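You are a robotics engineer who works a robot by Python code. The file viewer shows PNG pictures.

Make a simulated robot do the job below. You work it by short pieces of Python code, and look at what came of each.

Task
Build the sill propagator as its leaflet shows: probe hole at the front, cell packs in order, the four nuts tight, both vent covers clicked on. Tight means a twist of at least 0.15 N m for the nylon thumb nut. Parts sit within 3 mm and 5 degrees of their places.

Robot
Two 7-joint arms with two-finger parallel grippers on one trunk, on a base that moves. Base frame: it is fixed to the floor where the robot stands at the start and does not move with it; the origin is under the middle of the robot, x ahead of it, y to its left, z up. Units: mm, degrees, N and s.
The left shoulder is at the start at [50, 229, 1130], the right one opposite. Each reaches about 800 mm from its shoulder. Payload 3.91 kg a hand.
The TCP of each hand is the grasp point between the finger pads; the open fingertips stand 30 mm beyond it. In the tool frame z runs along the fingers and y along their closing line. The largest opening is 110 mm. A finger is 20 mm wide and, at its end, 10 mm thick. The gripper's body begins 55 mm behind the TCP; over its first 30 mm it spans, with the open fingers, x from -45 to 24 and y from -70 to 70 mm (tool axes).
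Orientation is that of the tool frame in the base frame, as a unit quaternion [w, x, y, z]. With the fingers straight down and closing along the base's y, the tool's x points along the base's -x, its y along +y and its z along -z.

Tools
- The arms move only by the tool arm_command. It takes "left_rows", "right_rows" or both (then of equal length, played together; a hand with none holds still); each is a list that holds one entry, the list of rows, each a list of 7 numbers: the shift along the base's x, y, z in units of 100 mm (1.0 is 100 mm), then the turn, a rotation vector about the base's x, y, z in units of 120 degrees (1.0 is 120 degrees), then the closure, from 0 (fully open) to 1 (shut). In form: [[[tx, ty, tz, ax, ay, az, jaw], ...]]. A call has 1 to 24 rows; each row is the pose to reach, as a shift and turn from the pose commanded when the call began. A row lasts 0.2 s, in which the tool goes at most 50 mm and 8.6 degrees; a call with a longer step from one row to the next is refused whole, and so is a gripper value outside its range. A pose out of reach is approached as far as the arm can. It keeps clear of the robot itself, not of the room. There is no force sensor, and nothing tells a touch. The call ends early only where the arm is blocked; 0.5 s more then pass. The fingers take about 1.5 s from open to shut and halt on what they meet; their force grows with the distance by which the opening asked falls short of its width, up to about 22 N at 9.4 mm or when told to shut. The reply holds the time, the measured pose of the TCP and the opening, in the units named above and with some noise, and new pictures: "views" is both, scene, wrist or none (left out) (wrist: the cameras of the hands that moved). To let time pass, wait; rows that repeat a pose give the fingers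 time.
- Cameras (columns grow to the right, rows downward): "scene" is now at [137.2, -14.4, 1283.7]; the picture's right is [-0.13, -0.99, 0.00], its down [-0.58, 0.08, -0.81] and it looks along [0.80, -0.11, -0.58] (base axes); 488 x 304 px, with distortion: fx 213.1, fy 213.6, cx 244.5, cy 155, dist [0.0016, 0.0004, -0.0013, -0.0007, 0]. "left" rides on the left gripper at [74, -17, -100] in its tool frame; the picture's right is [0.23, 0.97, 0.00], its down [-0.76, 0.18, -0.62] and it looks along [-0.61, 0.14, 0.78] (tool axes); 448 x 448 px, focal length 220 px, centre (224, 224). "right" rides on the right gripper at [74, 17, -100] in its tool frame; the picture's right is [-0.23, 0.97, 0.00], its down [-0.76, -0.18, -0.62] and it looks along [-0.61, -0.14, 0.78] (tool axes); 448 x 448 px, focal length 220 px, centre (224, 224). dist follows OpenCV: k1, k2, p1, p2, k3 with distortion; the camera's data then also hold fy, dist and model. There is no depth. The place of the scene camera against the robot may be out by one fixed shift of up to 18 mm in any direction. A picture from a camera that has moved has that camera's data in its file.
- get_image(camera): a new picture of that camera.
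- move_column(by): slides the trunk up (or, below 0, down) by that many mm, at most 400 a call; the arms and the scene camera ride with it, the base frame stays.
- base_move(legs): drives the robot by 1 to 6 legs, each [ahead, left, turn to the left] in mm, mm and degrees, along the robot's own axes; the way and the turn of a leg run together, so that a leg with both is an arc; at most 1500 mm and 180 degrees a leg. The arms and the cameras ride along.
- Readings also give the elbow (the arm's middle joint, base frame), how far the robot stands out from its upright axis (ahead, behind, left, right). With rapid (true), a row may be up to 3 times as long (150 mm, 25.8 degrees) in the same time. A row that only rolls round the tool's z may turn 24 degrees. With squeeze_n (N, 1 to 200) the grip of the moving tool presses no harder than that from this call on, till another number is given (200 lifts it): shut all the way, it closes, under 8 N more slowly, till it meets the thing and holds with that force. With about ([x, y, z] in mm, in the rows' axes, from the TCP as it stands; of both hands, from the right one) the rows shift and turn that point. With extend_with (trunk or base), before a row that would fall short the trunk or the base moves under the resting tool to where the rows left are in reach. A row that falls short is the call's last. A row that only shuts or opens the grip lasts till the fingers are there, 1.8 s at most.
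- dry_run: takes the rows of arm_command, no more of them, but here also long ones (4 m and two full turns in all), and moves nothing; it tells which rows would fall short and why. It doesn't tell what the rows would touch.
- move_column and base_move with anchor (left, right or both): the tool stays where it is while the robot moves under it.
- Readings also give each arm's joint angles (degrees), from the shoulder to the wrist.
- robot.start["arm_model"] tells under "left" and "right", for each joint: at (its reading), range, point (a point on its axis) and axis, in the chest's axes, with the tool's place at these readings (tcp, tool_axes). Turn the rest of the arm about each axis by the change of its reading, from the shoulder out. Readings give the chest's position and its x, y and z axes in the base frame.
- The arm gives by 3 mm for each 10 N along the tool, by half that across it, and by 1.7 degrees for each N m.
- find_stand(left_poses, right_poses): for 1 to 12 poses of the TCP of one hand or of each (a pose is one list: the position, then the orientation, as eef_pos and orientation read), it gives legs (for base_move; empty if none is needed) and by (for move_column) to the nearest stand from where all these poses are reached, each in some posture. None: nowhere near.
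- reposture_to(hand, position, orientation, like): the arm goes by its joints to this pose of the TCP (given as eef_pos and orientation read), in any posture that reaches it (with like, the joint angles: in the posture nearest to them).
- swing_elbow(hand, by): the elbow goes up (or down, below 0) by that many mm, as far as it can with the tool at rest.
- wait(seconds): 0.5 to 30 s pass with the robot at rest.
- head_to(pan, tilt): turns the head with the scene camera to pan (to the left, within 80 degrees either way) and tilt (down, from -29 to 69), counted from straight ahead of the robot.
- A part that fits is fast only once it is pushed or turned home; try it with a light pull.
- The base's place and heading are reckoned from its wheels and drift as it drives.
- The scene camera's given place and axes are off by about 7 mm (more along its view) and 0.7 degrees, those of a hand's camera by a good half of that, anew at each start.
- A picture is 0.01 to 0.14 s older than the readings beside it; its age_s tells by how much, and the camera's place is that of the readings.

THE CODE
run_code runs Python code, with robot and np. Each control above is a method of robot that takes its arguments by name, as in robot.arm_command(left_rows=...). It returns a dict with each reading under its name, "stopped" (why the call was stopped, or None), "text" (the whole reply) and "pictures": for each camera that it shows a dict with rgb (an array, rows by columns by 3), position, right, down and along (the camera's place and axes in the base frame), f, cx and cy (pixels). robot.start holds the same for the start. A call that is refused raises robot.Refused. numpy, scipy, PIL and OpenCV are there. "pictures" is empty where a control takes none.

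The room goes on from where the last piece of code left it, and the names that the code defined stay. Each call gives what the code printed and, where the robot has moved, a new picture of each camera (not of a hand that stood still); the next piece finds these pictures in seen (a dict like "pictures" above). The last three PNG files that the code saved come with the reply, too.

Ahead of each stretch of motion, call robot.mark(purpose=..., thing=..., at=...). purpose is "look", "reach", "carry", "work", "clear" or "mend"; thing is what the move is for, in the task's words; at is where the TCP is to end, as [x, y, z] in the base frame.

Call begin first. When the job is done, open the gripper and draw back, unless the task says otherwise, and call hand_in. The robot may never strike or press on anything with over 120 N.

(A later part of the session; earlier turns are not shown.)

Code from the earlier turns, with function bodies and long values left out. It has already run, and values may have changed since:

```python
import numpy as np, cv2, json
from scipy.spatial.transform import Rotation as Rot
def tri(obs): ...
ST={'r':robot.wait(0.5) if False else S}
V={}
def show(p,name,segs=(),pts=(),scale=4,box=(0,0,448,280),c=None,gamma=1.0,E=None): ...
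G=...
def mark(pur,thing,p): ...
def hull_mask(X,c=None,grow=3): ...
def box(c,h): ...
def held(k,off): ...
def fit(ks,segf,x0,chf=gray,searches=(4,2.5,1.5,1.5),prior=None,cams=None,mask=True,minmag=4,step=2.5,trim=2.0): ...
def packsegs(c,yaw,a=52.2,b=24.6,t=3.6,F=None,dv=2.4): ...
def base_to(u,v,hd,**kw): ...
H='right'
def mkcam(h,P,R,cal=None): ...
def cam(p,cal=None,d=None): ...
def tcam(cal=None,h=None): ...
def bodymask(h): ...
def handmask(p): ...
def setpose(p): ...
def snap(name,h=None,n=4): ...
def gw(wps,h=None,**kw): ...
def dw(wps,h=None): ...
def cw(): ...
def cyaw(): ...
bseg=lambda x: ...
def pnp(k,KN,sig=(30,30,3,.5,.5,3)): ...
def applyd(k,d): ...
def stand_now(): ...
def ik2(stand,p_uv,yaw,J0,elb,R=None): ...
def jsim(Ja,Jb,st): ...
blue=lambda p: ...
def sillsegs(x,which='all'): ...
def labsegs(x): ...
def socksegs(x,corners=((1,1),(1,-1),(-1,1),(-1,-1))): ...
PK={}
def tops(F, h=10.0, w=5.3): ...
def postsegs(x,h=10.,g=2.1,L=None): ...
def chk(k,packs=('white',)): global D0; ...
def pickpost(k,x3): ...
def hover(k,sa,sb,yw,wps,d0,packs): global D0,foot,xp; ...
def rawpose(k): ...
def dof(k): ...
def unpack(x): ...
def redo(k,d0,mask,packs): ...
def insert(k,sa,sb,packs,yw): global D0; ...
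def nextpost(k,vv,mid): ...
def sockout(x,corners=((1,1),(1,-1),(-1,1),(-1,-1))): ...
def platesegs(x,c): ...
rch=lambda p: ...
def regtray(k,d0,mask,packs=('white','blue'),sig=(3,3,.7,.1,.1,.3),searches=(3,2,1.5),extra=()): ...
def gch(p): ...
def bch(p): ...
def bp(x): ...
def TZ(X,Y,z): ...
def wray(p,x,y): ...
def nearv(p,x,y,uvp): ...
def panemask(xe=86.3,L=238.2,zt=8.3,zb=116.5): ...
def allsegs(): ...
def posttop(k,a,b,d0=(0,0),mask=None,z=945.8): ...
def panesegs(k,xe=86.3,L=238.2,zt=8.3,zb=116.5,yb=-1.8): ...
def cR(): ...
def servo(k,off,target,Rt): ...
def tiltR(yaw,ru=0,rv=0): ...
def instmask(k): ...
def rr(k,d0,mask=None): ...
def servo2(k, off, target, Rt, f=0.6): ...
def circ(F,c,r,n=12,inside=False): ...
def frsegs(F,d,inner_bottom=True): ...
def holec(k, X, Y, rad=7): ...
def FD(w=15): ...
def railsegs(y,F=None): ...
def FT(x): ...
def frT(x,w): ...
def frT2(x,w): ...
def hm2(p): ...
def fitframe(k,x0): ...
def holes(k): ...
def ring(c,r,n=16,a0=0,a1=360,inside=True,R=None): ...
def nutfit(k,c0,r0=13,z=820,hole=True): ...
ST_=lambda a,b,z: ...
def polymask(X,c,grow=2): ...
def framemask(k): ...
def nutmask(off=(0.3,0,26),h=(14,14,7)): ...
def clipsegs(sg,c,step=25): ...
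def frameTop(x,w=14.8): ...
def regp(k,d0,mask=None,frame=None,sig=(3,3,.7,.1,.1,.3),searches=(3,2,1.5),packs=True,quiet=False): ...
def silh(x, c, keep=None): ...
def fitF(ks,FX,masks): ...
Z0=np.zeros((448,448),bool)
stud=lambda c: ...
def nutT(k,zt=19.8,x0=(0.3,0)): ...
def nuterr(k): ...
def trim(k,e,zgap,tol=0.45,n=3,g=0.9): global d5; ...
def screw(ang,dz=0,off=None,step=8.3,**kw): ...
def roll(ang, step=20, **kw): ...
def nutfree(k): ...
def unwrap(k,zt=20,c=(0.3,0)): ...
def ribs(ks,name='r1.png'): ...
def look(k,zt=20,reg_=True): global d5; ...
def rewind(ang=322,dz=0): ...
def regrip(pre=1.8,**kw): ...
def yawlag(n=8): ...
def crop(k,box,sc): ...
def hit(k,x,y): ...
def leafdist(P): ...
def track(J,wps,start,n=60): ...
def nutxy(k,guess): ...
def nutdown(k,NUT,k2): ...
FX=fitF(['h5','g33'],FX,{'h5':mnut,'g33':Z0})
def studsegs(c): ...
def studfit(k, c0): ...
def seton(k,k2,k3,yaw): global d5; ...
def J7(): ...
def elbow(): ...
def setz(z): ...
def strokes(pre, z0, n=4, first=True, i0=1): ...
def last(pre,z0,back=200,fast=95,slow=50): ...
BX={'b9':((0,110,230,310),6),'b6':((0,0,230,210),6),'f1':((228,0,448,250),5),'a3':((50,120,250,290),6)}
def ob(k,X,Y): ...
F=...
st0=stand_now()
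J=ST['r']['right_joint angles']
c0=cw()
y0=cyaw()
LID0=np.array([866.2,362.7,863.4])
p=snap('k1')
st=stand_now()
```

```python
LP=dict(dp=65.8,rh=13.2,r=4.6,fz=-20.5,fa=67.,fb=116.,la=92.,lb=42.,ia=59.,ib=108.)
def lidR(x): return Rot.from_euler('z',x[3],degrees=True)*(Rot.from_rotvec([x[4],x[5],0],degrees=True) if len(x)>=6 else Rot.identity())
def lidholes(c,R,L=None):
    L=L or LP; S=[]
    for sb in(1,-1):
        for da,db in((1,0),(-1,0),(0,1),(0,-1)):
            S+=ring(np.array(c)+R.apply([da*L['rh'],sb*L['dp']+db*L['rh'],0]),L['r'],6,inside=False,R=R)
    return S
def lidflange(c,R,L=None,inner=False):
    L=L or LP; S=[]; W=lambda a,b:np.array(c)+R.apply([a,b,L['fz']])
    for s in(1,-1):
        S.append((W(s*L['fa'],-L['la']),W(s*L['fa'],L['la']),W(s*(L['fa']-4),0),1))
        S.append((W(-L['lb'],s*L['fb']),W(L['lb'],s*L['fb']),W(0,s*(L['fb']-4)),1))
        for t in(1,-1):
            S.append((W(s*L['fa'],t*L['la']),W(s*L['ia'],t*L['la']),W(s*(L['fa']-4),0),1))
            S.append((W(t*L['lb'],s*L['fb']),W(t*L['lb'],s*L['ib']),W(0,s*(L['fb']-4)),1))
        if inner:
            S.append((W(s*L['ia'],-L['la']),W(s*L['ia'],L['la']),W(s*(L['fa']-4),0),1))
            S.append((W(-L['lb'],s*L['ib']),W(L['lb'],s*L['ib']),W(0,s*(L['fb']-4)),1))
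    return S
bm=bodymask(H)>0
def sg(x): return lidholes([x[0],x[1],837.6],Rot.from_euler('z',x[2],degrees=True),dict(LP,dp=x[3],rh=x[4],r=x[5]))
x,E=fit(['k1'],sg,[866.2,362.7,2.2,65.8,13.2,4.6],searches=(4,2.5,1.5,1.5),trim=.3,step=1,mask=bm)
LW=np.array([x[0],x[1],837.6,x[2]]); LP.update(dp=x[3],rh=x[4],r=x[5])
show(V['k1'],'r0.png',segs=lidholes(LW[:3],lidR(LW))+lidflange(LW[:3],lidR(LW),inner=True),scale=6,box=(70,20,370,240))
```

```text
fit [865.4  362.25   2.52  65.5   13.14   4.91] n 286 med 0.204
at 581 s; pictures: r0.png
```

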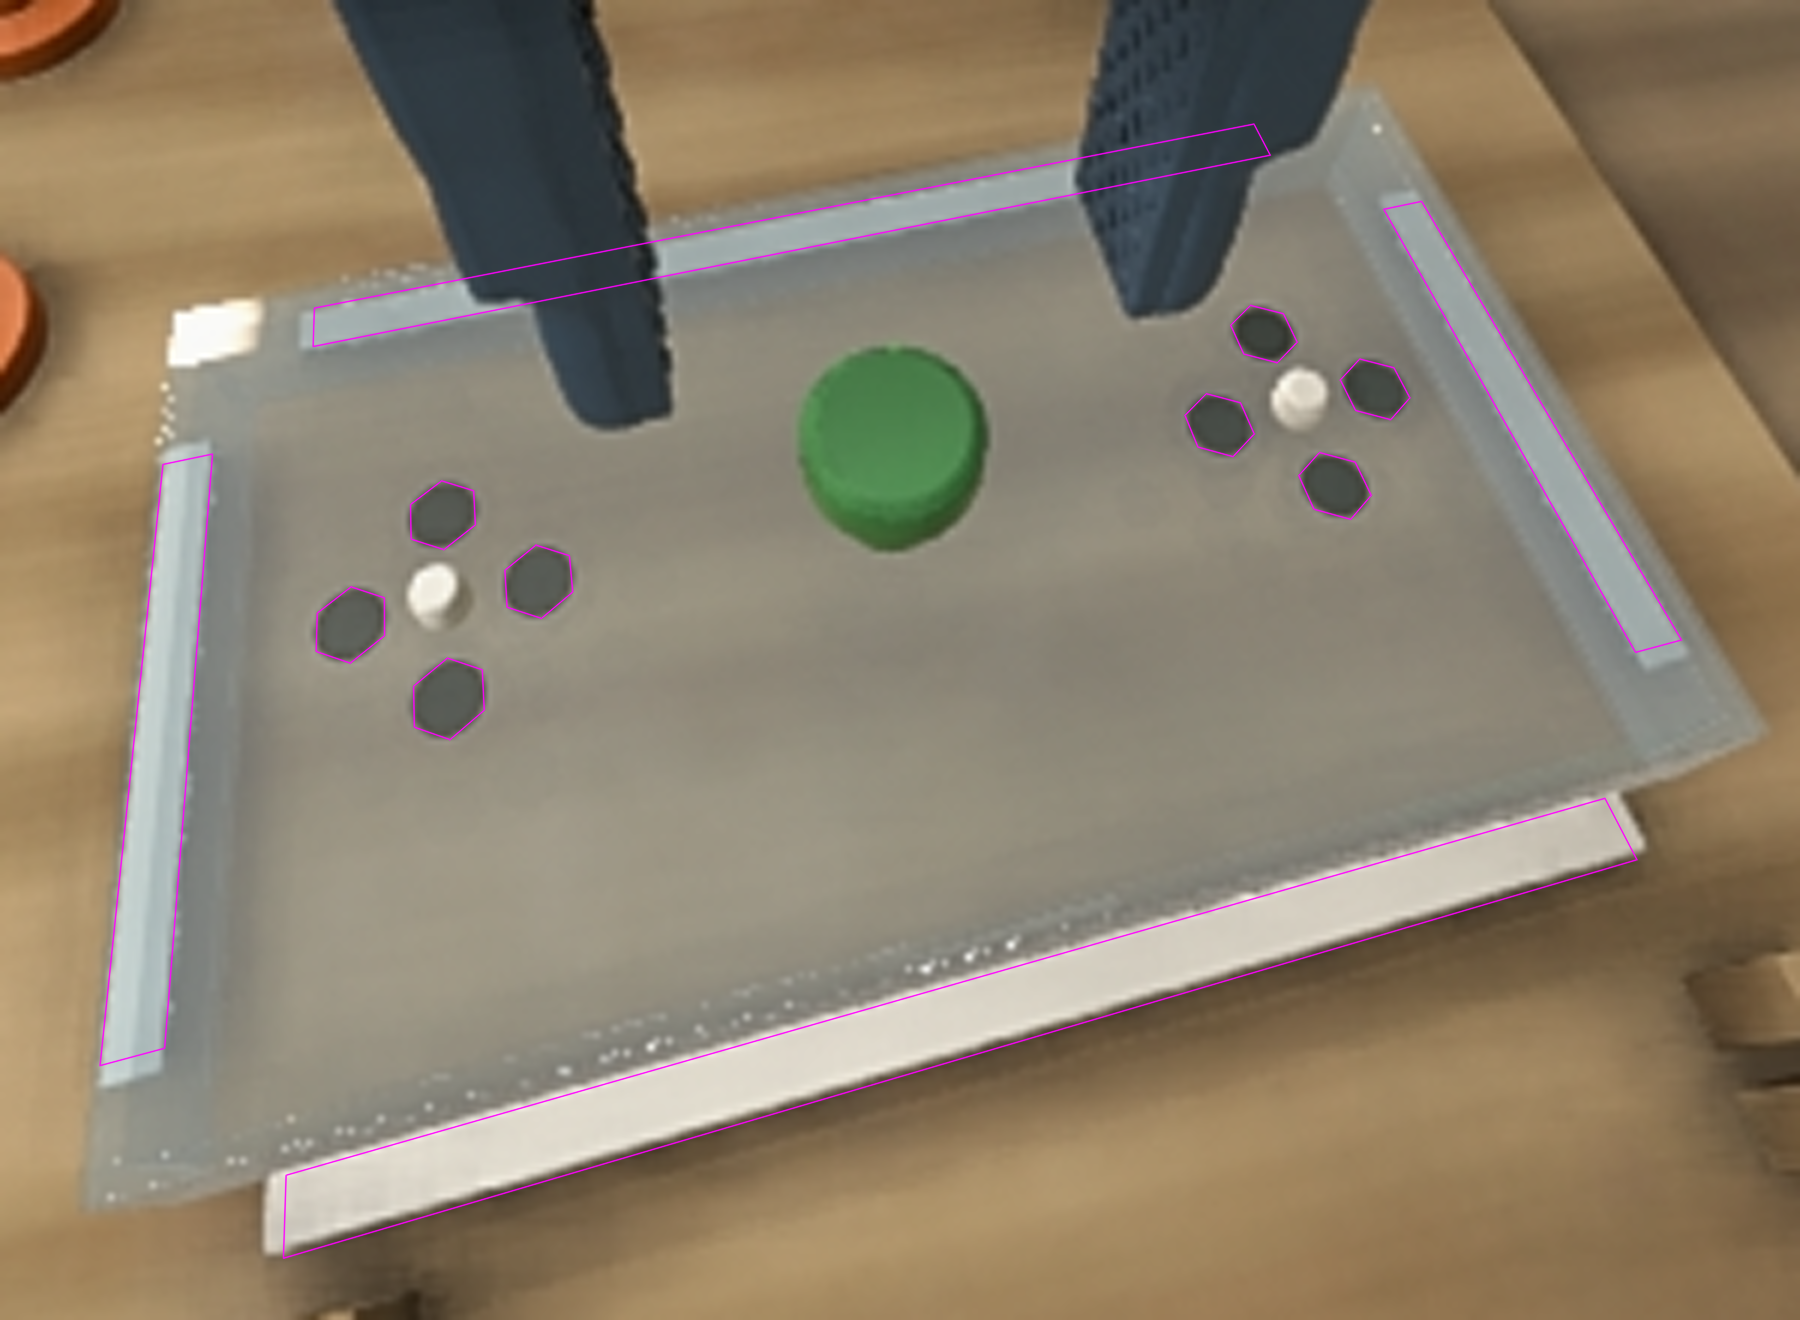

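```python
def lidholes(c,R,L=None):
    L=L or LP; S=[]
    for sb in(1,-1):
        for da,db in((1,0),(-1,0),(0,1),(0,-1)):
            S+=ring(np.array(c)+R.apply([da*L['rh'],sb*L['dp']+db*L['rh'],0]),L['r'],10,inside=False,R=R)
    return S
mk=framemask if False else None
hm=handmask(V['k1'])
def sg(x):
    L=dict(LP,dp=x[3],rh=x[4],r=x[5],fz=x[6],fa=x[7],fb=x[8],la=x[9],lb=x[10],ia=x[7]-x[11],ib=x[8]-x[11]); R=Rot.from_euler('z',x[2],degrees=True); c=[x[0],x[1],837.6]
    return lidholes(c,R,L)+lidflange(c,R,L,inner=True)
x,E=fit(['k1'],sg,[865.4,362.25,2.5,65.5,13.1,4.9,-20.5,67,116,94,44,8],chf=lambda p:p['rgb'][...,2].astype(float),searches=(2.5,1.5,1.5),trim=.3,step=1.5)
LW=np.array([x[0],x[1],837.6,x[2]]); LP.update(dp=x[3],rh=x[4],r=x[5],fz=x[6],fa=x[7],fb=x[8],la=x[9],lb=x[10],ia=x[7]-x[11],ib=x[8]-x[11])
p=V['k1']; e=p['P']-p['cw']; tgt=np.array([LW[0]-0.7*e[0],LW[1]-0.7*e[1],872.6])
r=gw([(tgt+[0,0,20],180+LW[3]),(tgt,180+LW[3])],mm=20)
p=snap('k2')
def lidT(k,x0):
    # the lid in the tool's frame: x0 = [x,y,z,yaw,tilt,tilt]
    def sg(x):
        R=lidR(x)*Rot.from_euler('y',180,degrees=True); return lidholes(x[:3],R)+lidflange(x[:3],R,inner=True)
    x,E=fit([k],sg,x0,chf=lambda p:p['rgb'][...,2].astype(float),searches=(4,2.5,1.5,1.5),trim=.3,step=1.5,cams={k:tcam()})
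    return x,sg(x)
t=p['Rw'].inv().apply(LW[:3]-p['P']); print(t)
xl,S=lidT('k2',[t[0],t[1],t[2],0,0,0])
show(p,'r0.png',segs=S,c=tcam())
```

```text
fit [865.38 362.18   2.53  65.49  13.14   4.83 -20.36  66.27 115.9   94.28  44.49   7.85] n 900 med 0.085
right t 582.5 uv [863.9 361.1 871.8] err [-1.2 -2.3 -0.8] rot err [-0.11  0.12  0.2 ] w 49.4 J [77.4, 40.8, -98.8, 44.3, -84.3, 71.4, 64.5] elbow [ 739.  107. 1154.] 
k2 pose [864.2 360.5 871.2] minus cmd [-0.9 -3.  -1.4] cam-read [ 0.7 -1.3 -1.2] rot [-0.1   0.03  0.14]
[ 1.24027633 -1.7002006  33.6005769 ]
fit [ 1.05 -1.56 34.59  0.18  0.    0.02] n 1110 med 0.092
at 582 s; pictures: scene, right, r0.png
```

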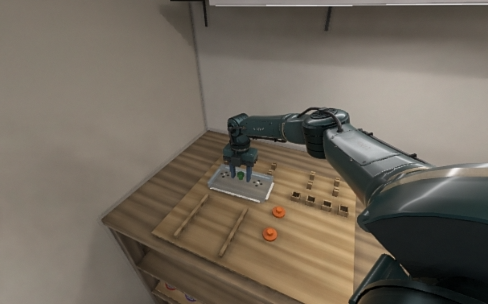

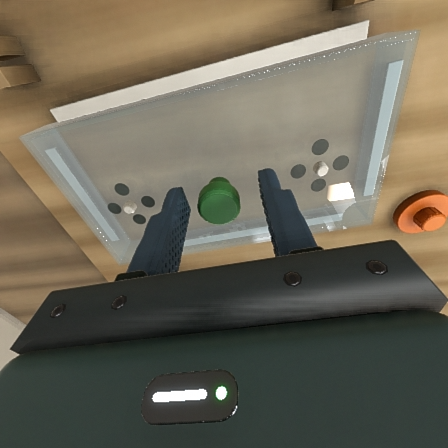

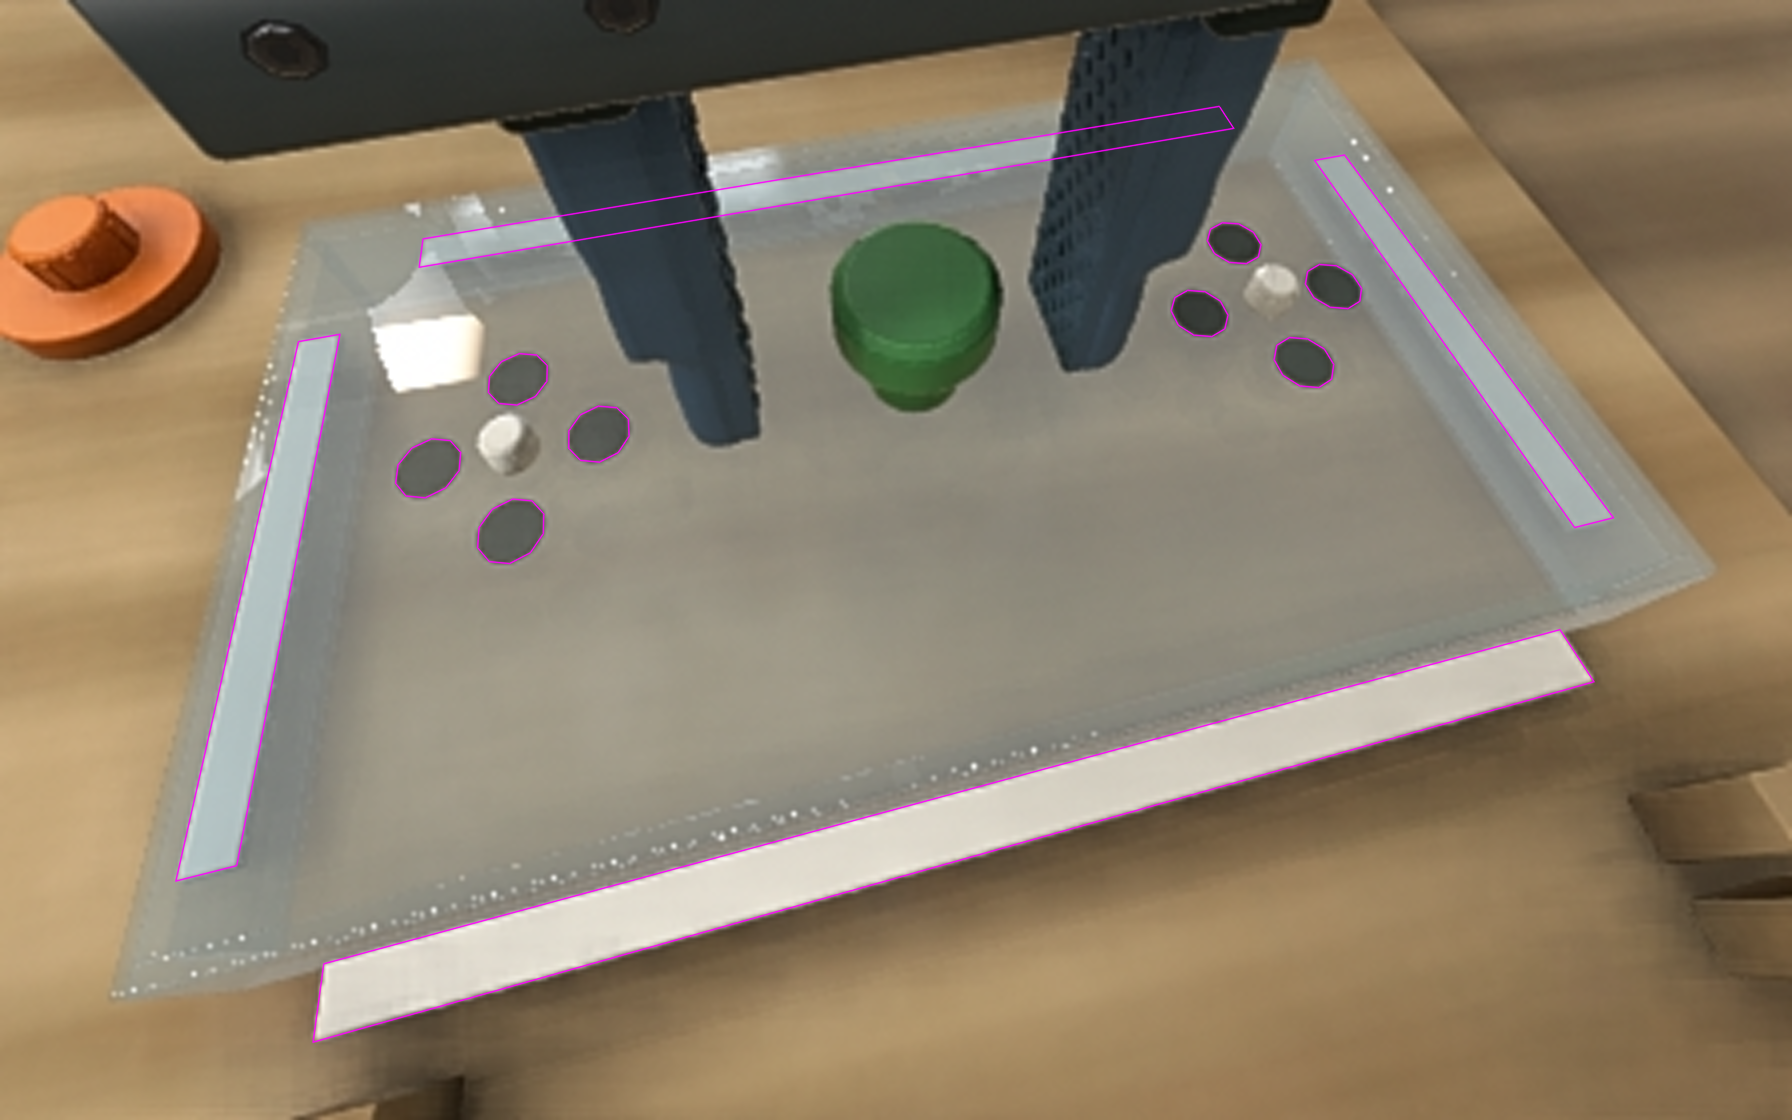

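```python
P=cw()+cR().apply([xl[0]*0.9,xl[1],0])
r=gw([(P,cR(),1.0)],ease=False,hold=4,squeeze_n=200)
p=snap('k3'); xl,S=lidT('k3',[0,0,xl[2],0,0,0])
show(p,'r0.png',segs=S,c=tcam())
print(FX, G)
```

```text
right t 583.6 uv [865.5 363.6 871.7] err [-0.5 -1.5 -0.9] rot err [-0.11  0.12  0.2 ] w 25.2 J [77.3, 40.0, -98.6, 42.8, -84.1, 71.6, 63.7] elbow [ 735.  110. 1156.] 
k3 pose [866.  362.9 871.6] minus cmd [ 0.  -2.2 -1. ] cam-read [ 1.  -1.3 -0.1] rot [0.01 0.05 0.16]
fit [-0.3  -0.14 34.6   0.18 -0.03  0.06] n 1148 med 0.097
[ 927.07622159 -316.84461997    0.7142292   957.39991457] [ 928.25330813 -316.61662517  825.38867913    0.74483986   50.02708874    3.70413981   52.3989005     5.65388468]
at 584 s; pictures: scene, right, r0.png
```

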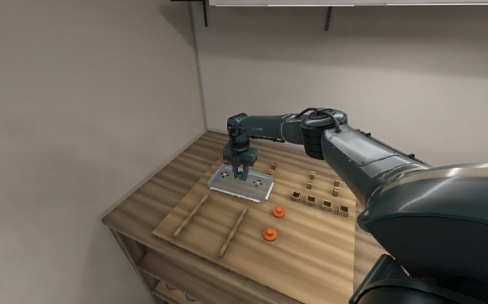

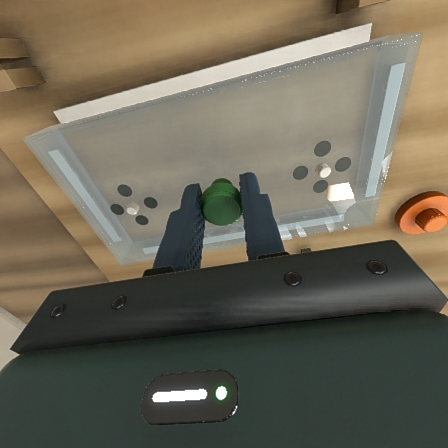

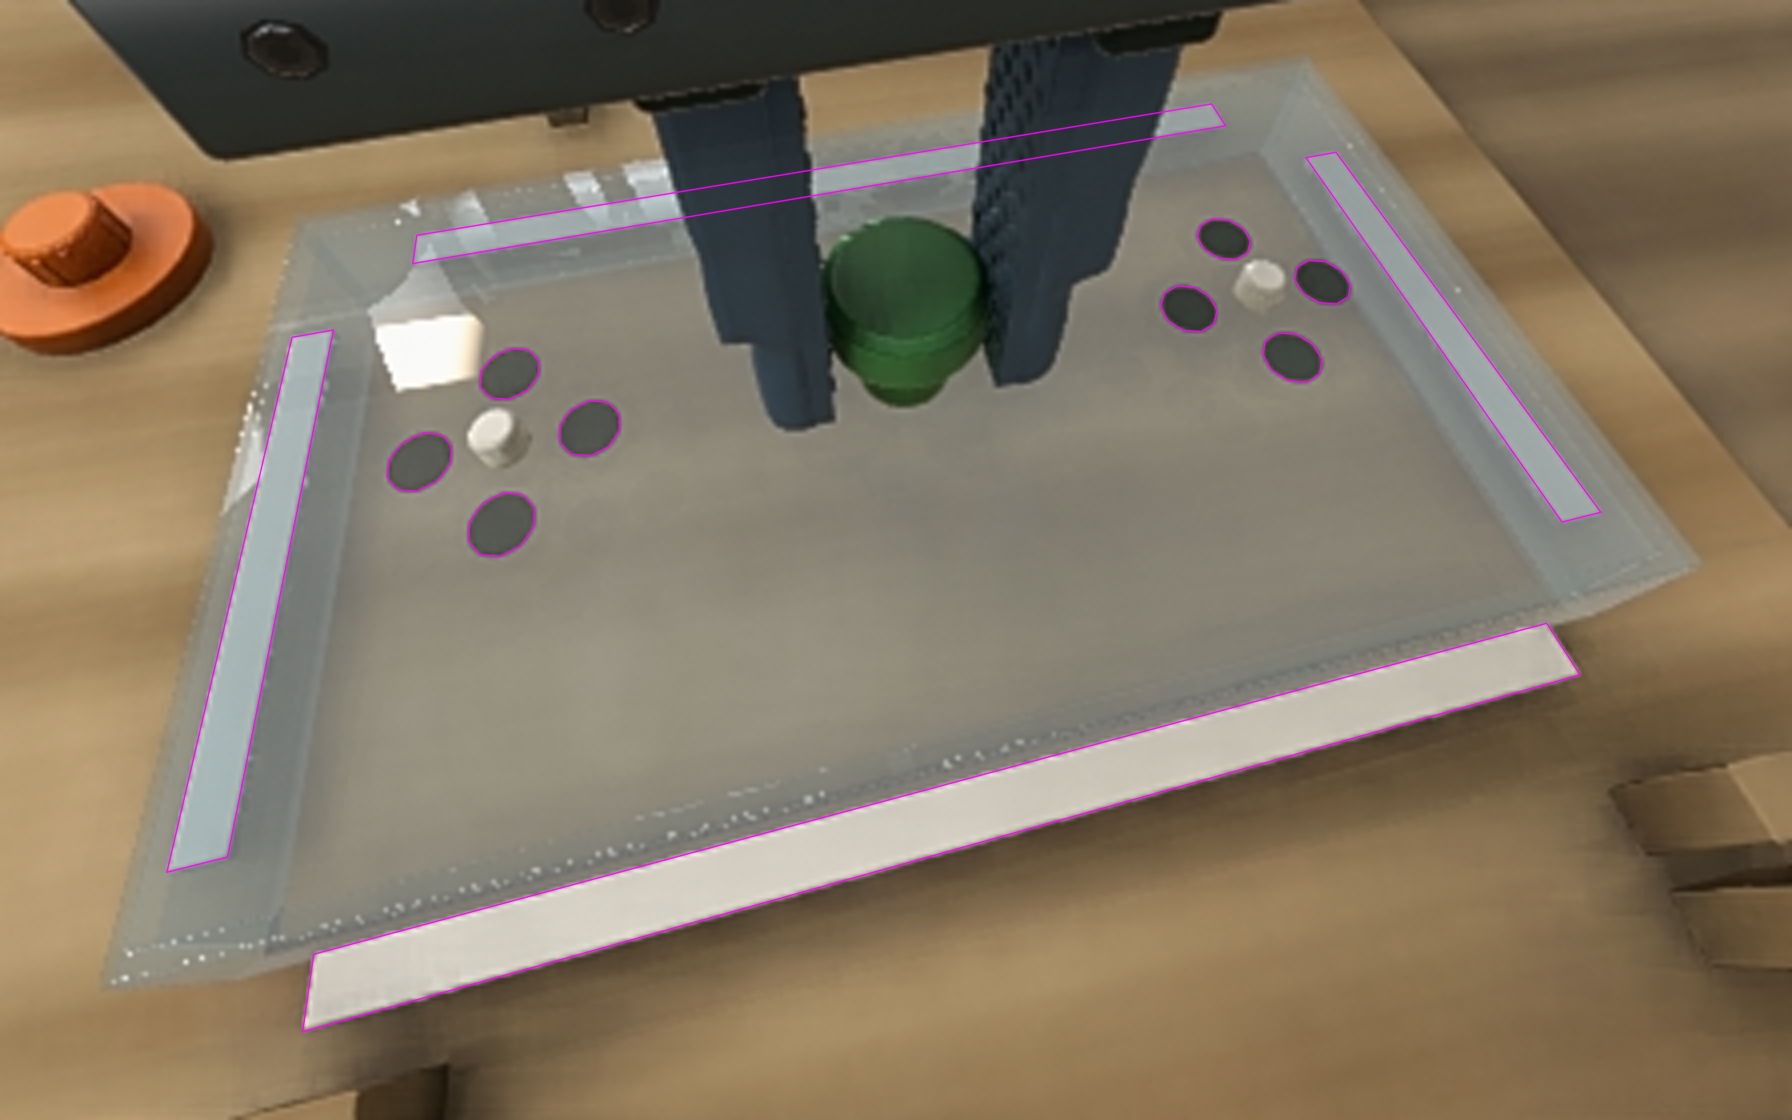

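```python
c0=cw(); y0=cyaw(); FC=np.array([FX[0],FX[1],0.])
mark('carry','lid',FC+[0,0,1015.5])
r=gw([(c0+[0,0,35],y0),(c0+[3,-30,85],y0),(np.array([900,0,1060.]),181.3),(FC+[0,25,1058],180.9),(FC+[0,0,1050],180.9)],mm=36)
p=snap('k4'); xl,S=lidT('k4',xl)
show(p,'r0.png',segs=frameTop(FX))
```

```text
right t 588.8 uv [ 928.  -320.1 1049.9] err [ 0.9 -3.3 -0.1] rot err [-0.01 -0.23 -0.01] w 25.2 J [94.7, 124.6, -83.4, 59.1, -97.8, 97.4, -3.3] elbow [ 630. -289. 1201.] 
k4 pose [ 928.3 -320.3 1049.1] minus cmd [ 1.2 -3.5 -0.9] cam-read [ 0.7 -0.4 -1.5] rot [ 0.02 -0.16 -0.07]
fit [-0.25 -0.19 34.57  0.17  0.02  0.04] n 1105 med 0.105
at 589 s; pictures: scene, right, r0.png
```

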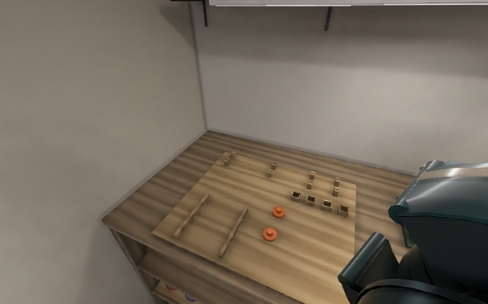

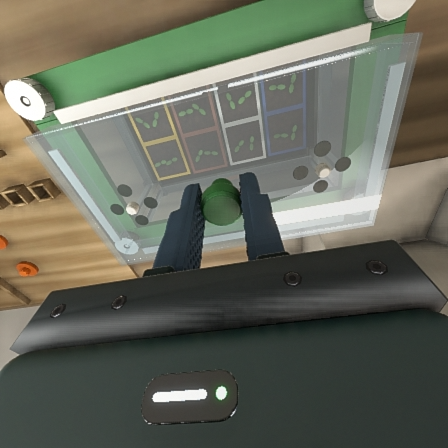

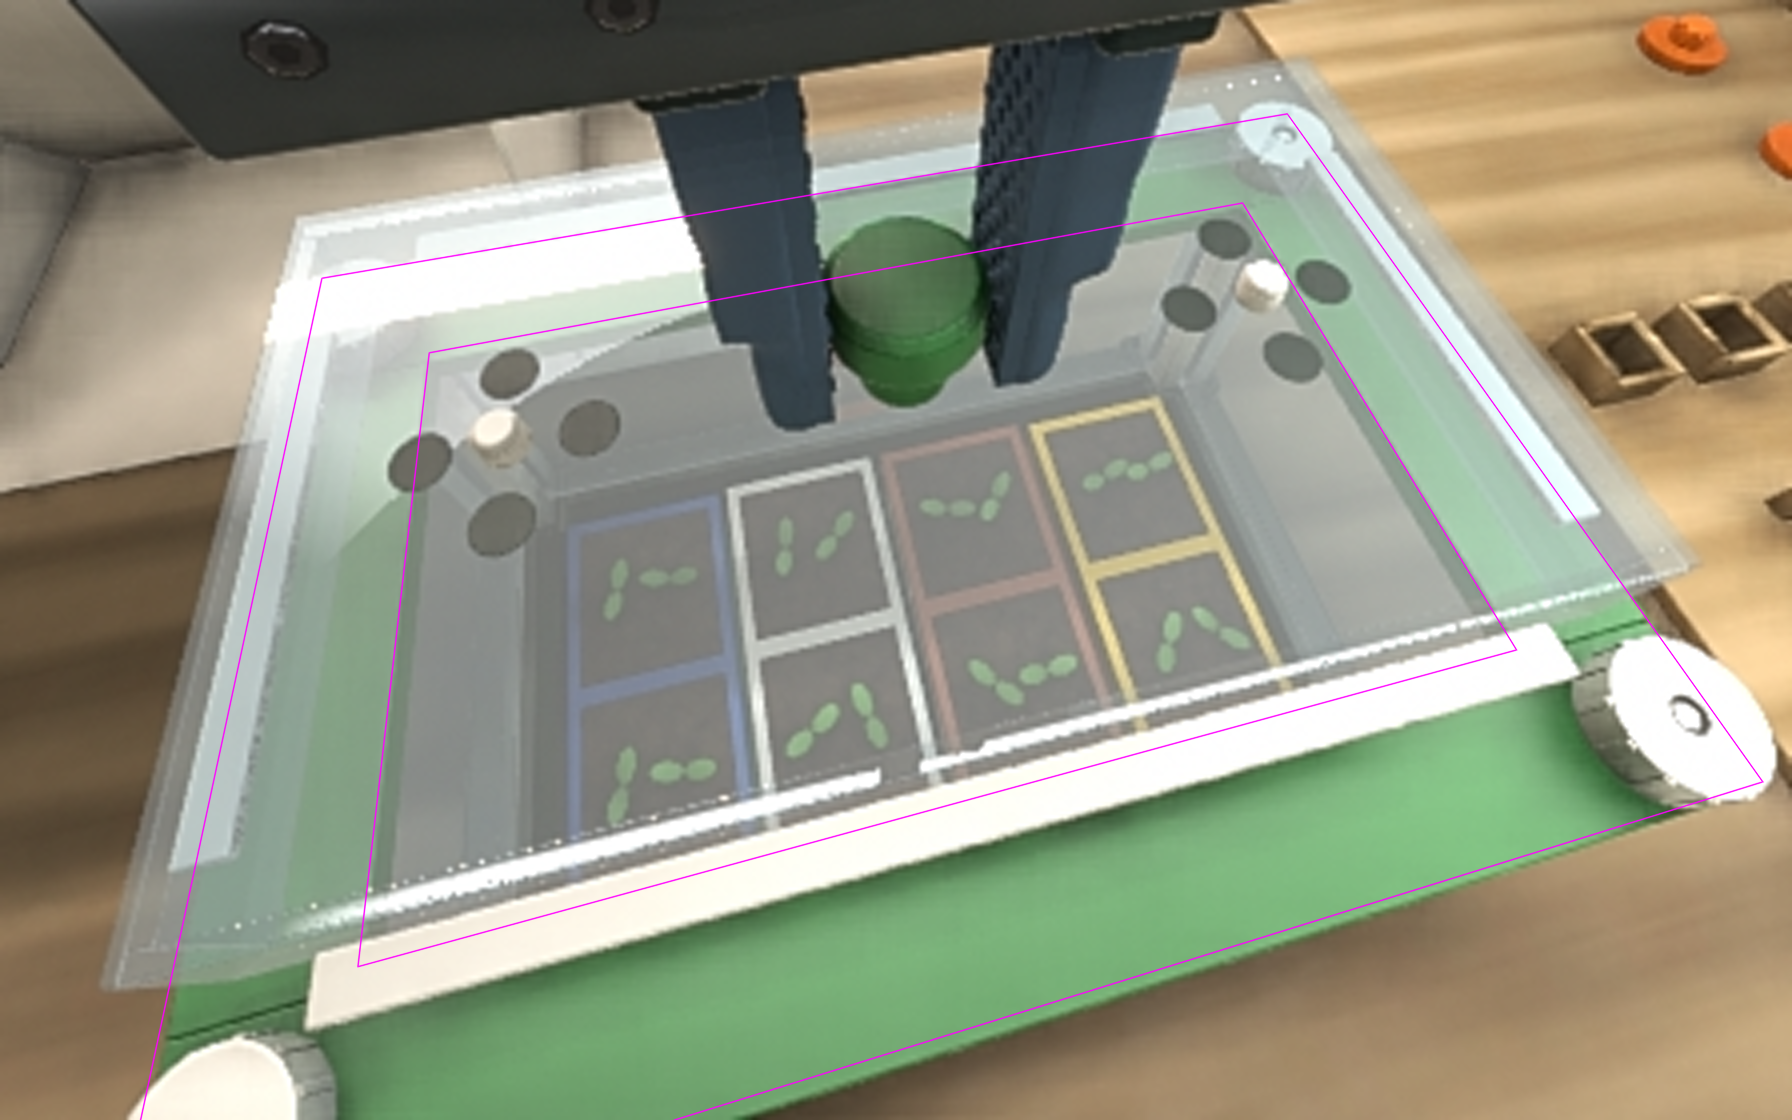

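```python
tc=tcam(); Z=xl[2]
mlid=Z0.copy()
for c_,h_ in [((61,0,Z+11),(6.5,112,12)),((-62,0,Z+21),(5,95,2)),((0,112,Z+21),(45,5,2)),((0,-112,Z+21),(45,5,2)),((0,0,Z-13),(14,14,13))]:
    mlid|=hull_mask(box(np.array(c_,float),np.array(h_,float)),tc)>0
for sb in(1,-1):
    for da,db in((1,0),(-1,0),(0,1),(0,-1),(0,0)):
        mlid|=hull_mask(box(np.array([da*13.1,sb*65.5+db*13.1,Z-(2.5 if da==db==0 else 0)]),np.array([5,5,2.5 if da==db==0 else .1])),tc)>0
def glare(k): 
    g=(V[k]['rgb'].min(2)>225).astype(np.uint8); return cv2.dilate(g,np.ones((5,5),np.uint8))>0
d5=regp('k4',np.array([-1.5,0,0.5]),mlid|glare('k4'),FX,searches=(5,3,2,1.5))
p=V['k4']; q=dict(p); q['rgb']=(p['rgb']*np.where(mlid|glare('k4'),0.6,1)[...,None]).astype(np.uint8)
show(q,'r0.png',segs=frameTop(FX)+sum([packsegs(PK[n][:3],PK[n][3]) for n in PK],[]),c=cam(p))
```

```text
regp [-1.97 -0.73 -0.37  0.08 -0.03 -0.39] [135, 118, 114, 154, 89] med 0.07 pose [ 926.3 -321.  1048.8] minus cmd [-0.8 -4.2 -1.2] tilt [0.2 0.1]
at 589 s; pictures: r0.png
```

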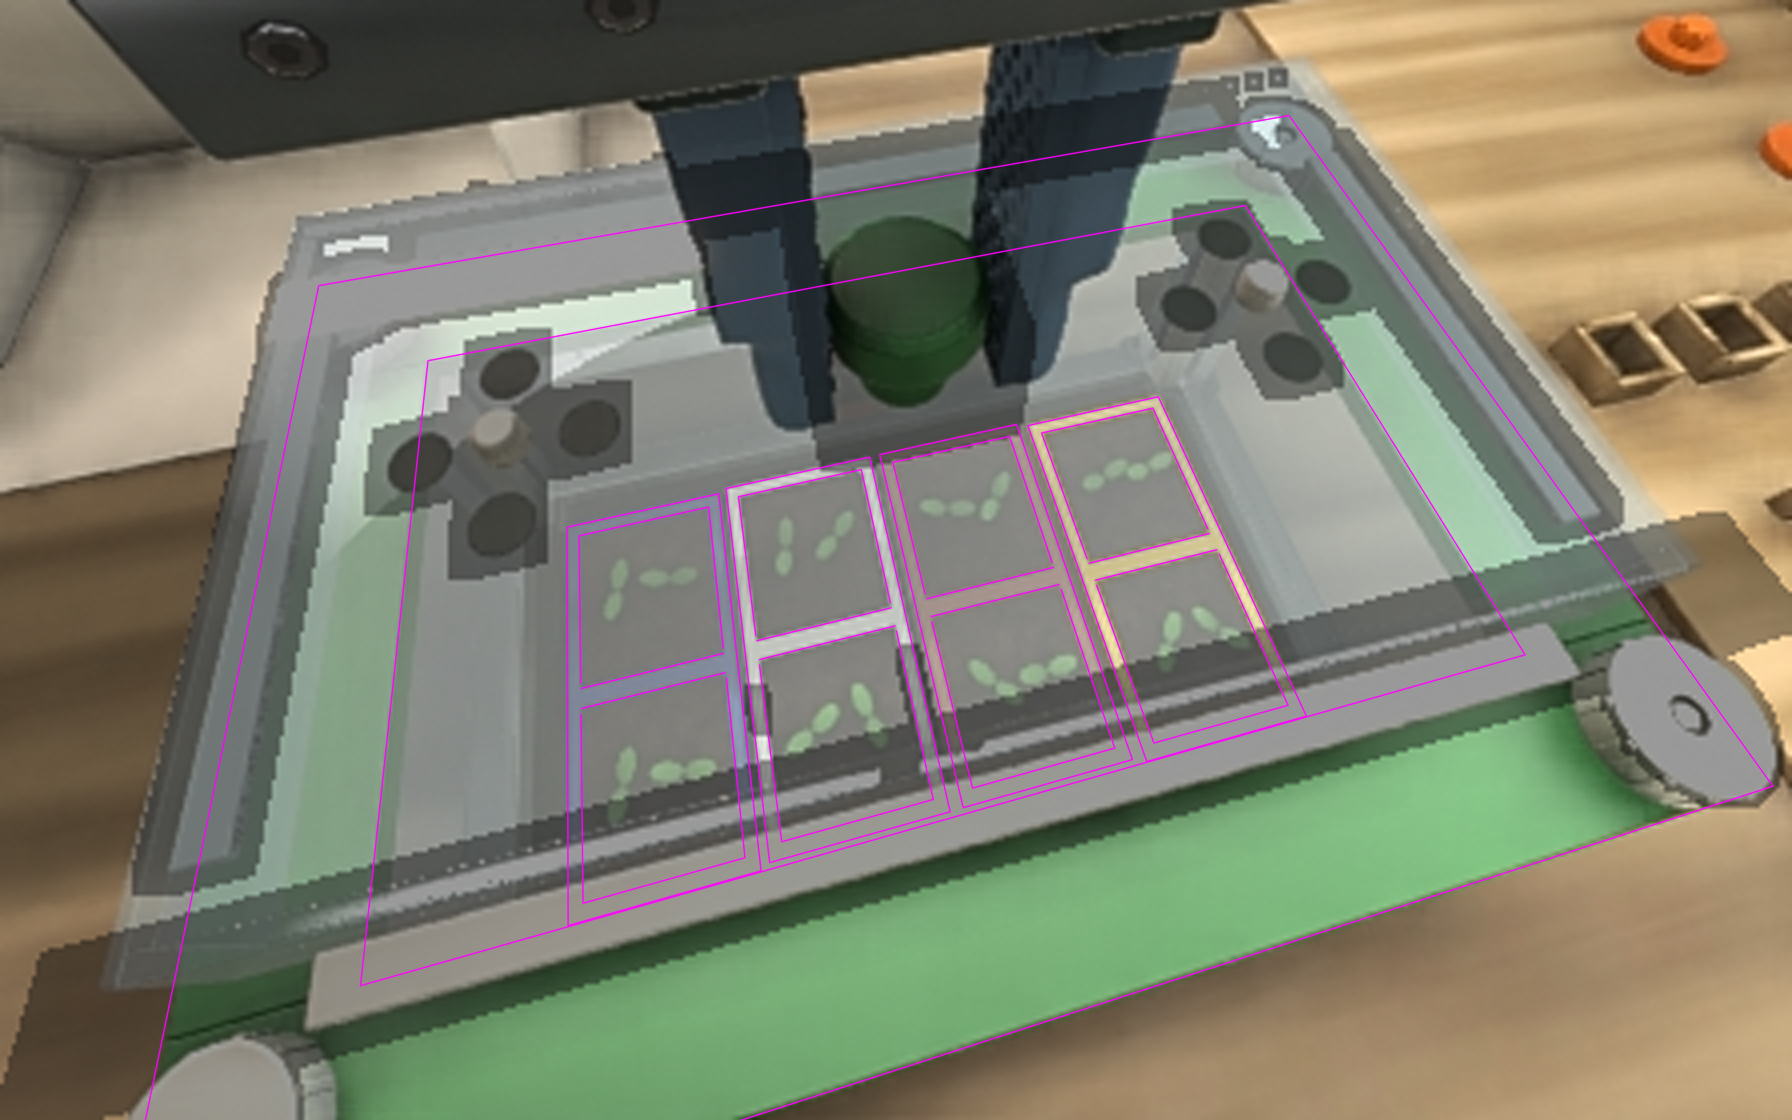

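```python
RF=Rot.from_euler('z',FX[2],degrees=True)
def liderr(k):
    p=V[k]; Rl=lidR(xl)*Rot.from_euler('y',180,degrees=True); Rw=p['Rw']*Rl; b=held(k,xl[:3])+Rw.apply([0,0,-29.6])
    e=b-np.array([FX[0],FX[1],FX[3]]); rv=np.degrees((Rw*(RF*Rot.from_euler('z',0)).inv()).as_rotvec())
    if abs(rv[2])>90: rv=np.degrees((Rw*(RF*Rot.from_euler('z',180,degrees=True)).inv()).as_rotvec())
    print('lid bottom - frame top',e.round(2),'rot',rv.round(2)); return e,rv
e,rv=liderr('k4')
Rl=lidR(xl)*Rot.from_euler('y',180,degrees=True); OB=xl[:3]+Rl.apply([0,0,-29.6])
Rt=Rot.from_rotvec(-np.radians(rv))*V['k4']['Rw']
P,R=servo2('k4',OB,np.array([FX[0],FX[1],FX[3]+4]),Rt,f=0.4); print(P-cw(),np.degrees((R*cR().inv()).as_rotvec()))
r=gw([(cw()+[(P-cw())[0],(P-cw())[1],-12],R),(P,R)],mm=8,hold=2)
p=snap('k5'); d5=regp('k5',d5,mlid|glare('k5'),FX); xl,S=lidT('k5',xl); e,rv=liderr('k5')
show(p,'r0.png',segs=frameTop(FX))
```

```text
lid bottom - frame top [-0.77 -3.89 27.21] rot [ 0.12 -0.24 -0.44]
[  1.52128096   2.64050028 -23.2087025 ] [-0.12168102  0.23711433  0.44102731]
right t 590.3 uv [ 929.9 -317.  1027.4] err [ 1.3 -2.8  0.6] rot err [-0.02 -0.24  0.13] w 25.2 J [96.7, 124.7, -87.9, 59.5, -97.3, 94.6, -3.1] elbow [ 631. -287. 1196.] 
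k5 pose [ 929.3 -316.3 1027.4] minus cmd [ 0.7 -2.1  0.6] cam-read [-1.2  1.5  0. ] rot [ 0.03 -0.11 -0.07]
regp [-2.24 -1.55 -0.26  0.11 -0.15 -0.34] [145, 121, 142, 163, 202] med 0.1 pose [ 927.1 -317.9 1027.2] minus cmd [-1.5 -3.6  0.4] tilt [0.03 0.02]
fit [-0.28 -0.18 34.6   0.17  0.02  0.01] n 1118 med 0.085
lid bottom - frame top [-0.26 -0.8   5.56] rot [ 0.04 -0.04  0.05]
at 590 s; pictures: scene, right, r0.png
```

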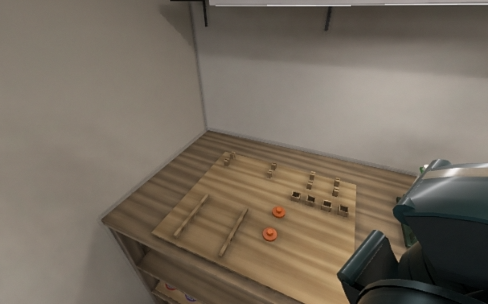

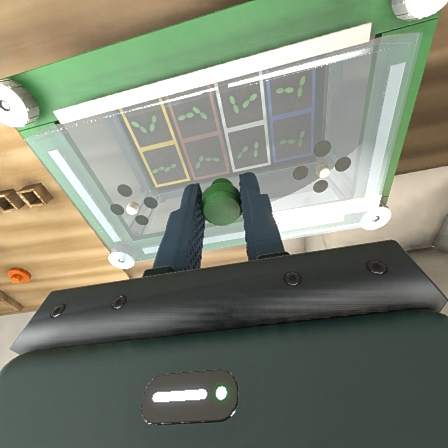

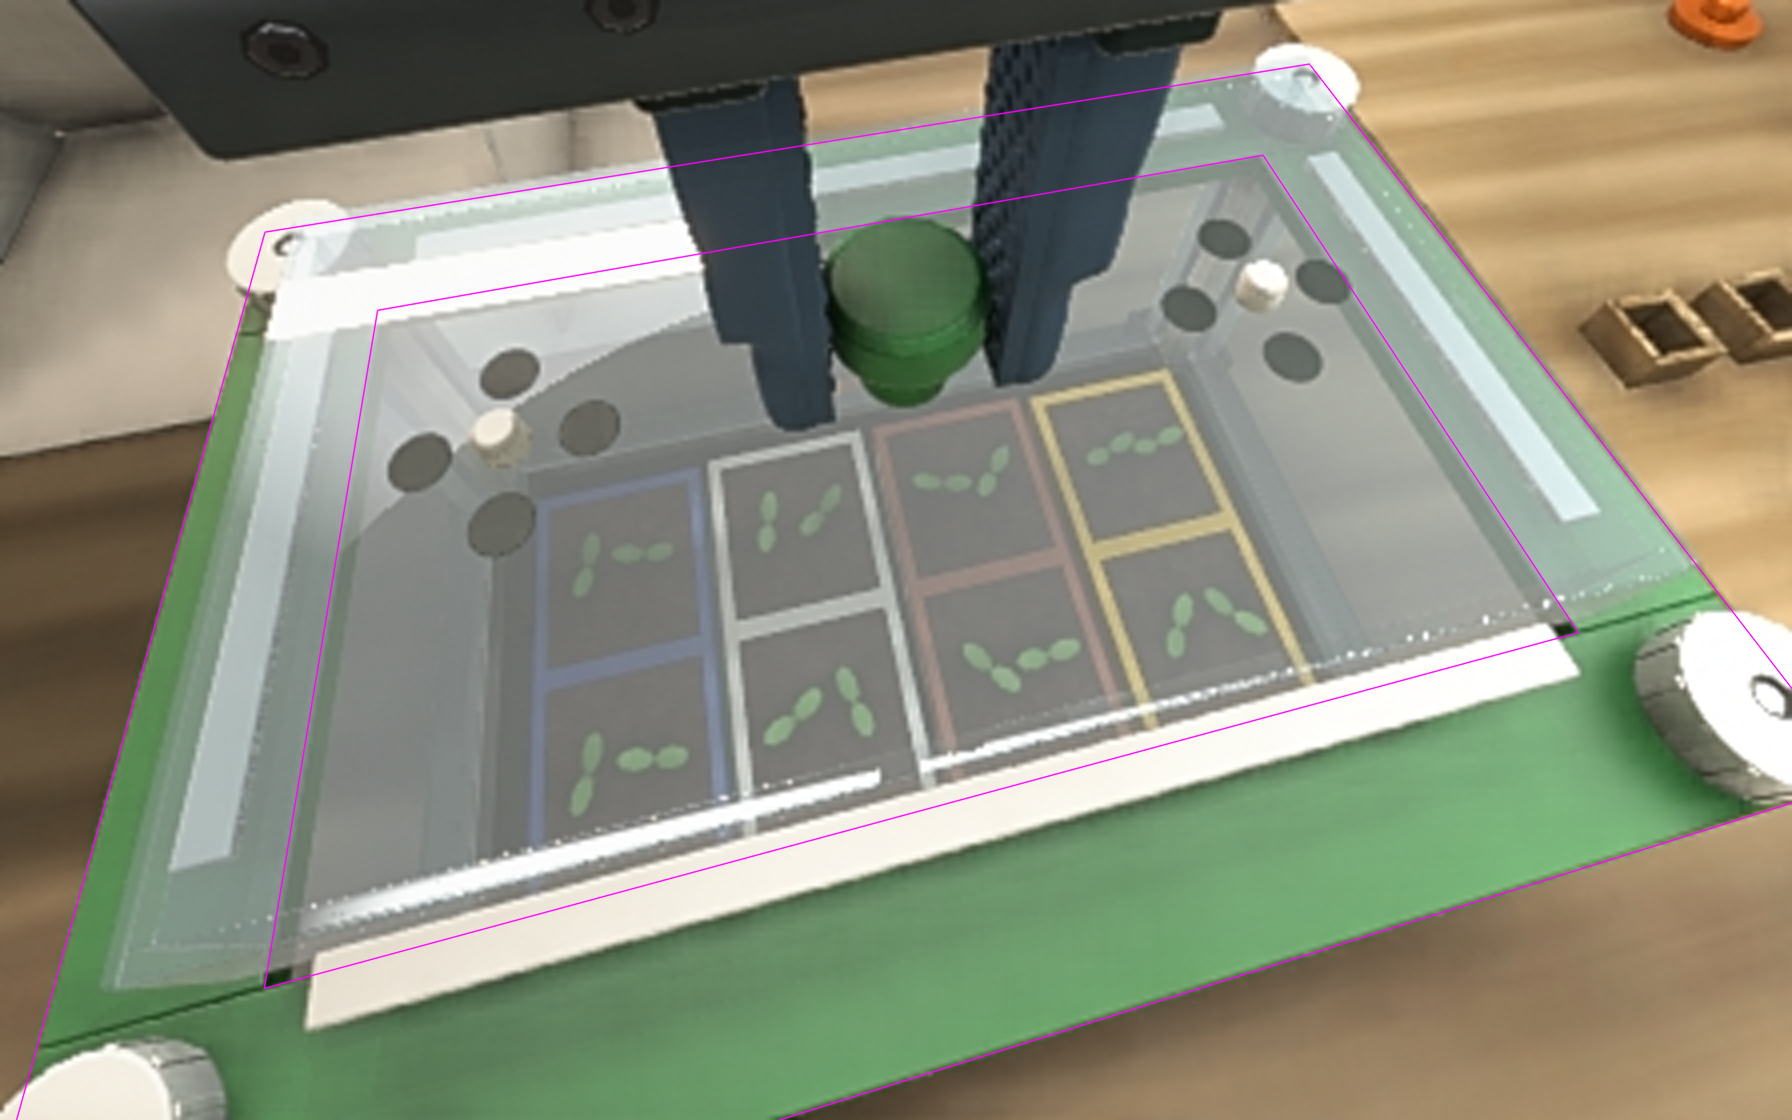

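```python
r=gw([(cw()-[0.9*e[0],0.9*e[1],e[2]-2.0],cR())],mm=2.5,hold=1)
p=snap('k6'); d5=regp('k6',d5,mlid|glare('k6'),FX); e,rv=liderr('k6')
if abs(e[0])<0.6 and abs(e[1])<0.55 and abs(rv[2])<0.2:
    c0=cw()-[0.6*e[0],0.6*e[1],0]
    r=gw([(c0-[0,0,1.5],cR()),(c0-[0,0,e[2]+6+2.0],cR())],mm=2.5,hold=1)
    p=snap('k7'); d5=regp('k7',d5,mlid|glare('k7'),FX); xl,S=lidT('k7',xl); e,rv=liderr('k7')
show(p,'r0.png',segs=frameTop(FX))
```

```text
right t 591.0 uv [ 928.3 -315.8 1023.2] err [-0.5 -2.3 -0. ] rot err [-0.02 -0.24  0.13] w 25.2 J [97.0, 124.8, -88.7, 59.8, -97.2, 94.2, -3.0] elbow [ 631. -289. 1195.] 
k6 pose [ 928.8 -315.6 1023.2] minus cmd [-0.1 -2.1  0. ] cam-read [0.9 0.5 0.1] rot [ 0.07 -0.16  0.05]
regp [-1.81 -1.33  0.16  0.05 -0.13 -0.43] [146, 121, 140, 161, 235] med 0.09 pose [ 927.  -316.9 1023.4] minus cmd [-1.9 -3.4  0.2] tilt [ 0.05 -0.  ]
lid bottom - frame top [-0.34  0.14  1.8 ] rot [ 0.02 -0.06  0.08]
right t 592.5 uv [ 929.1 -315.3 1013.5] err [ 0.  -1.8  0.1] rot err [-0.02 -0.24  0.13] w 25.2 J [97.8, 124.9, -90.5, 59.7, -96.9, 92.9, -2.9] elbow [ 630. -288. 1189.] 
k7 pose [ 929.4 -314.9 1013.3] minus cmd [ 0.3 -1.3 -0.1] cam-read [ 0.6  0.8 -0.3] rot [ 0.03 -0.18  0.05]
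regp [-2.31 -1.4   1.26  0.19 -0.14 -0.43] [146, 122, 145, 154, 195] med 0.12 pose [ 927.  -316.3 1014.6] minus cmd [-2.  -2.7  1.2] tilt [0.08 0.1 ]
fit [-0.35 -0.16 34.61  0.17  0.02 -0.01] n 1142 med 0.112
lid bottom - frame top [-0.31  0.81 -7.02] rot [ 0.12 -0.07  0.08]
at 593 s; pictures: scene, right, r0.png
```

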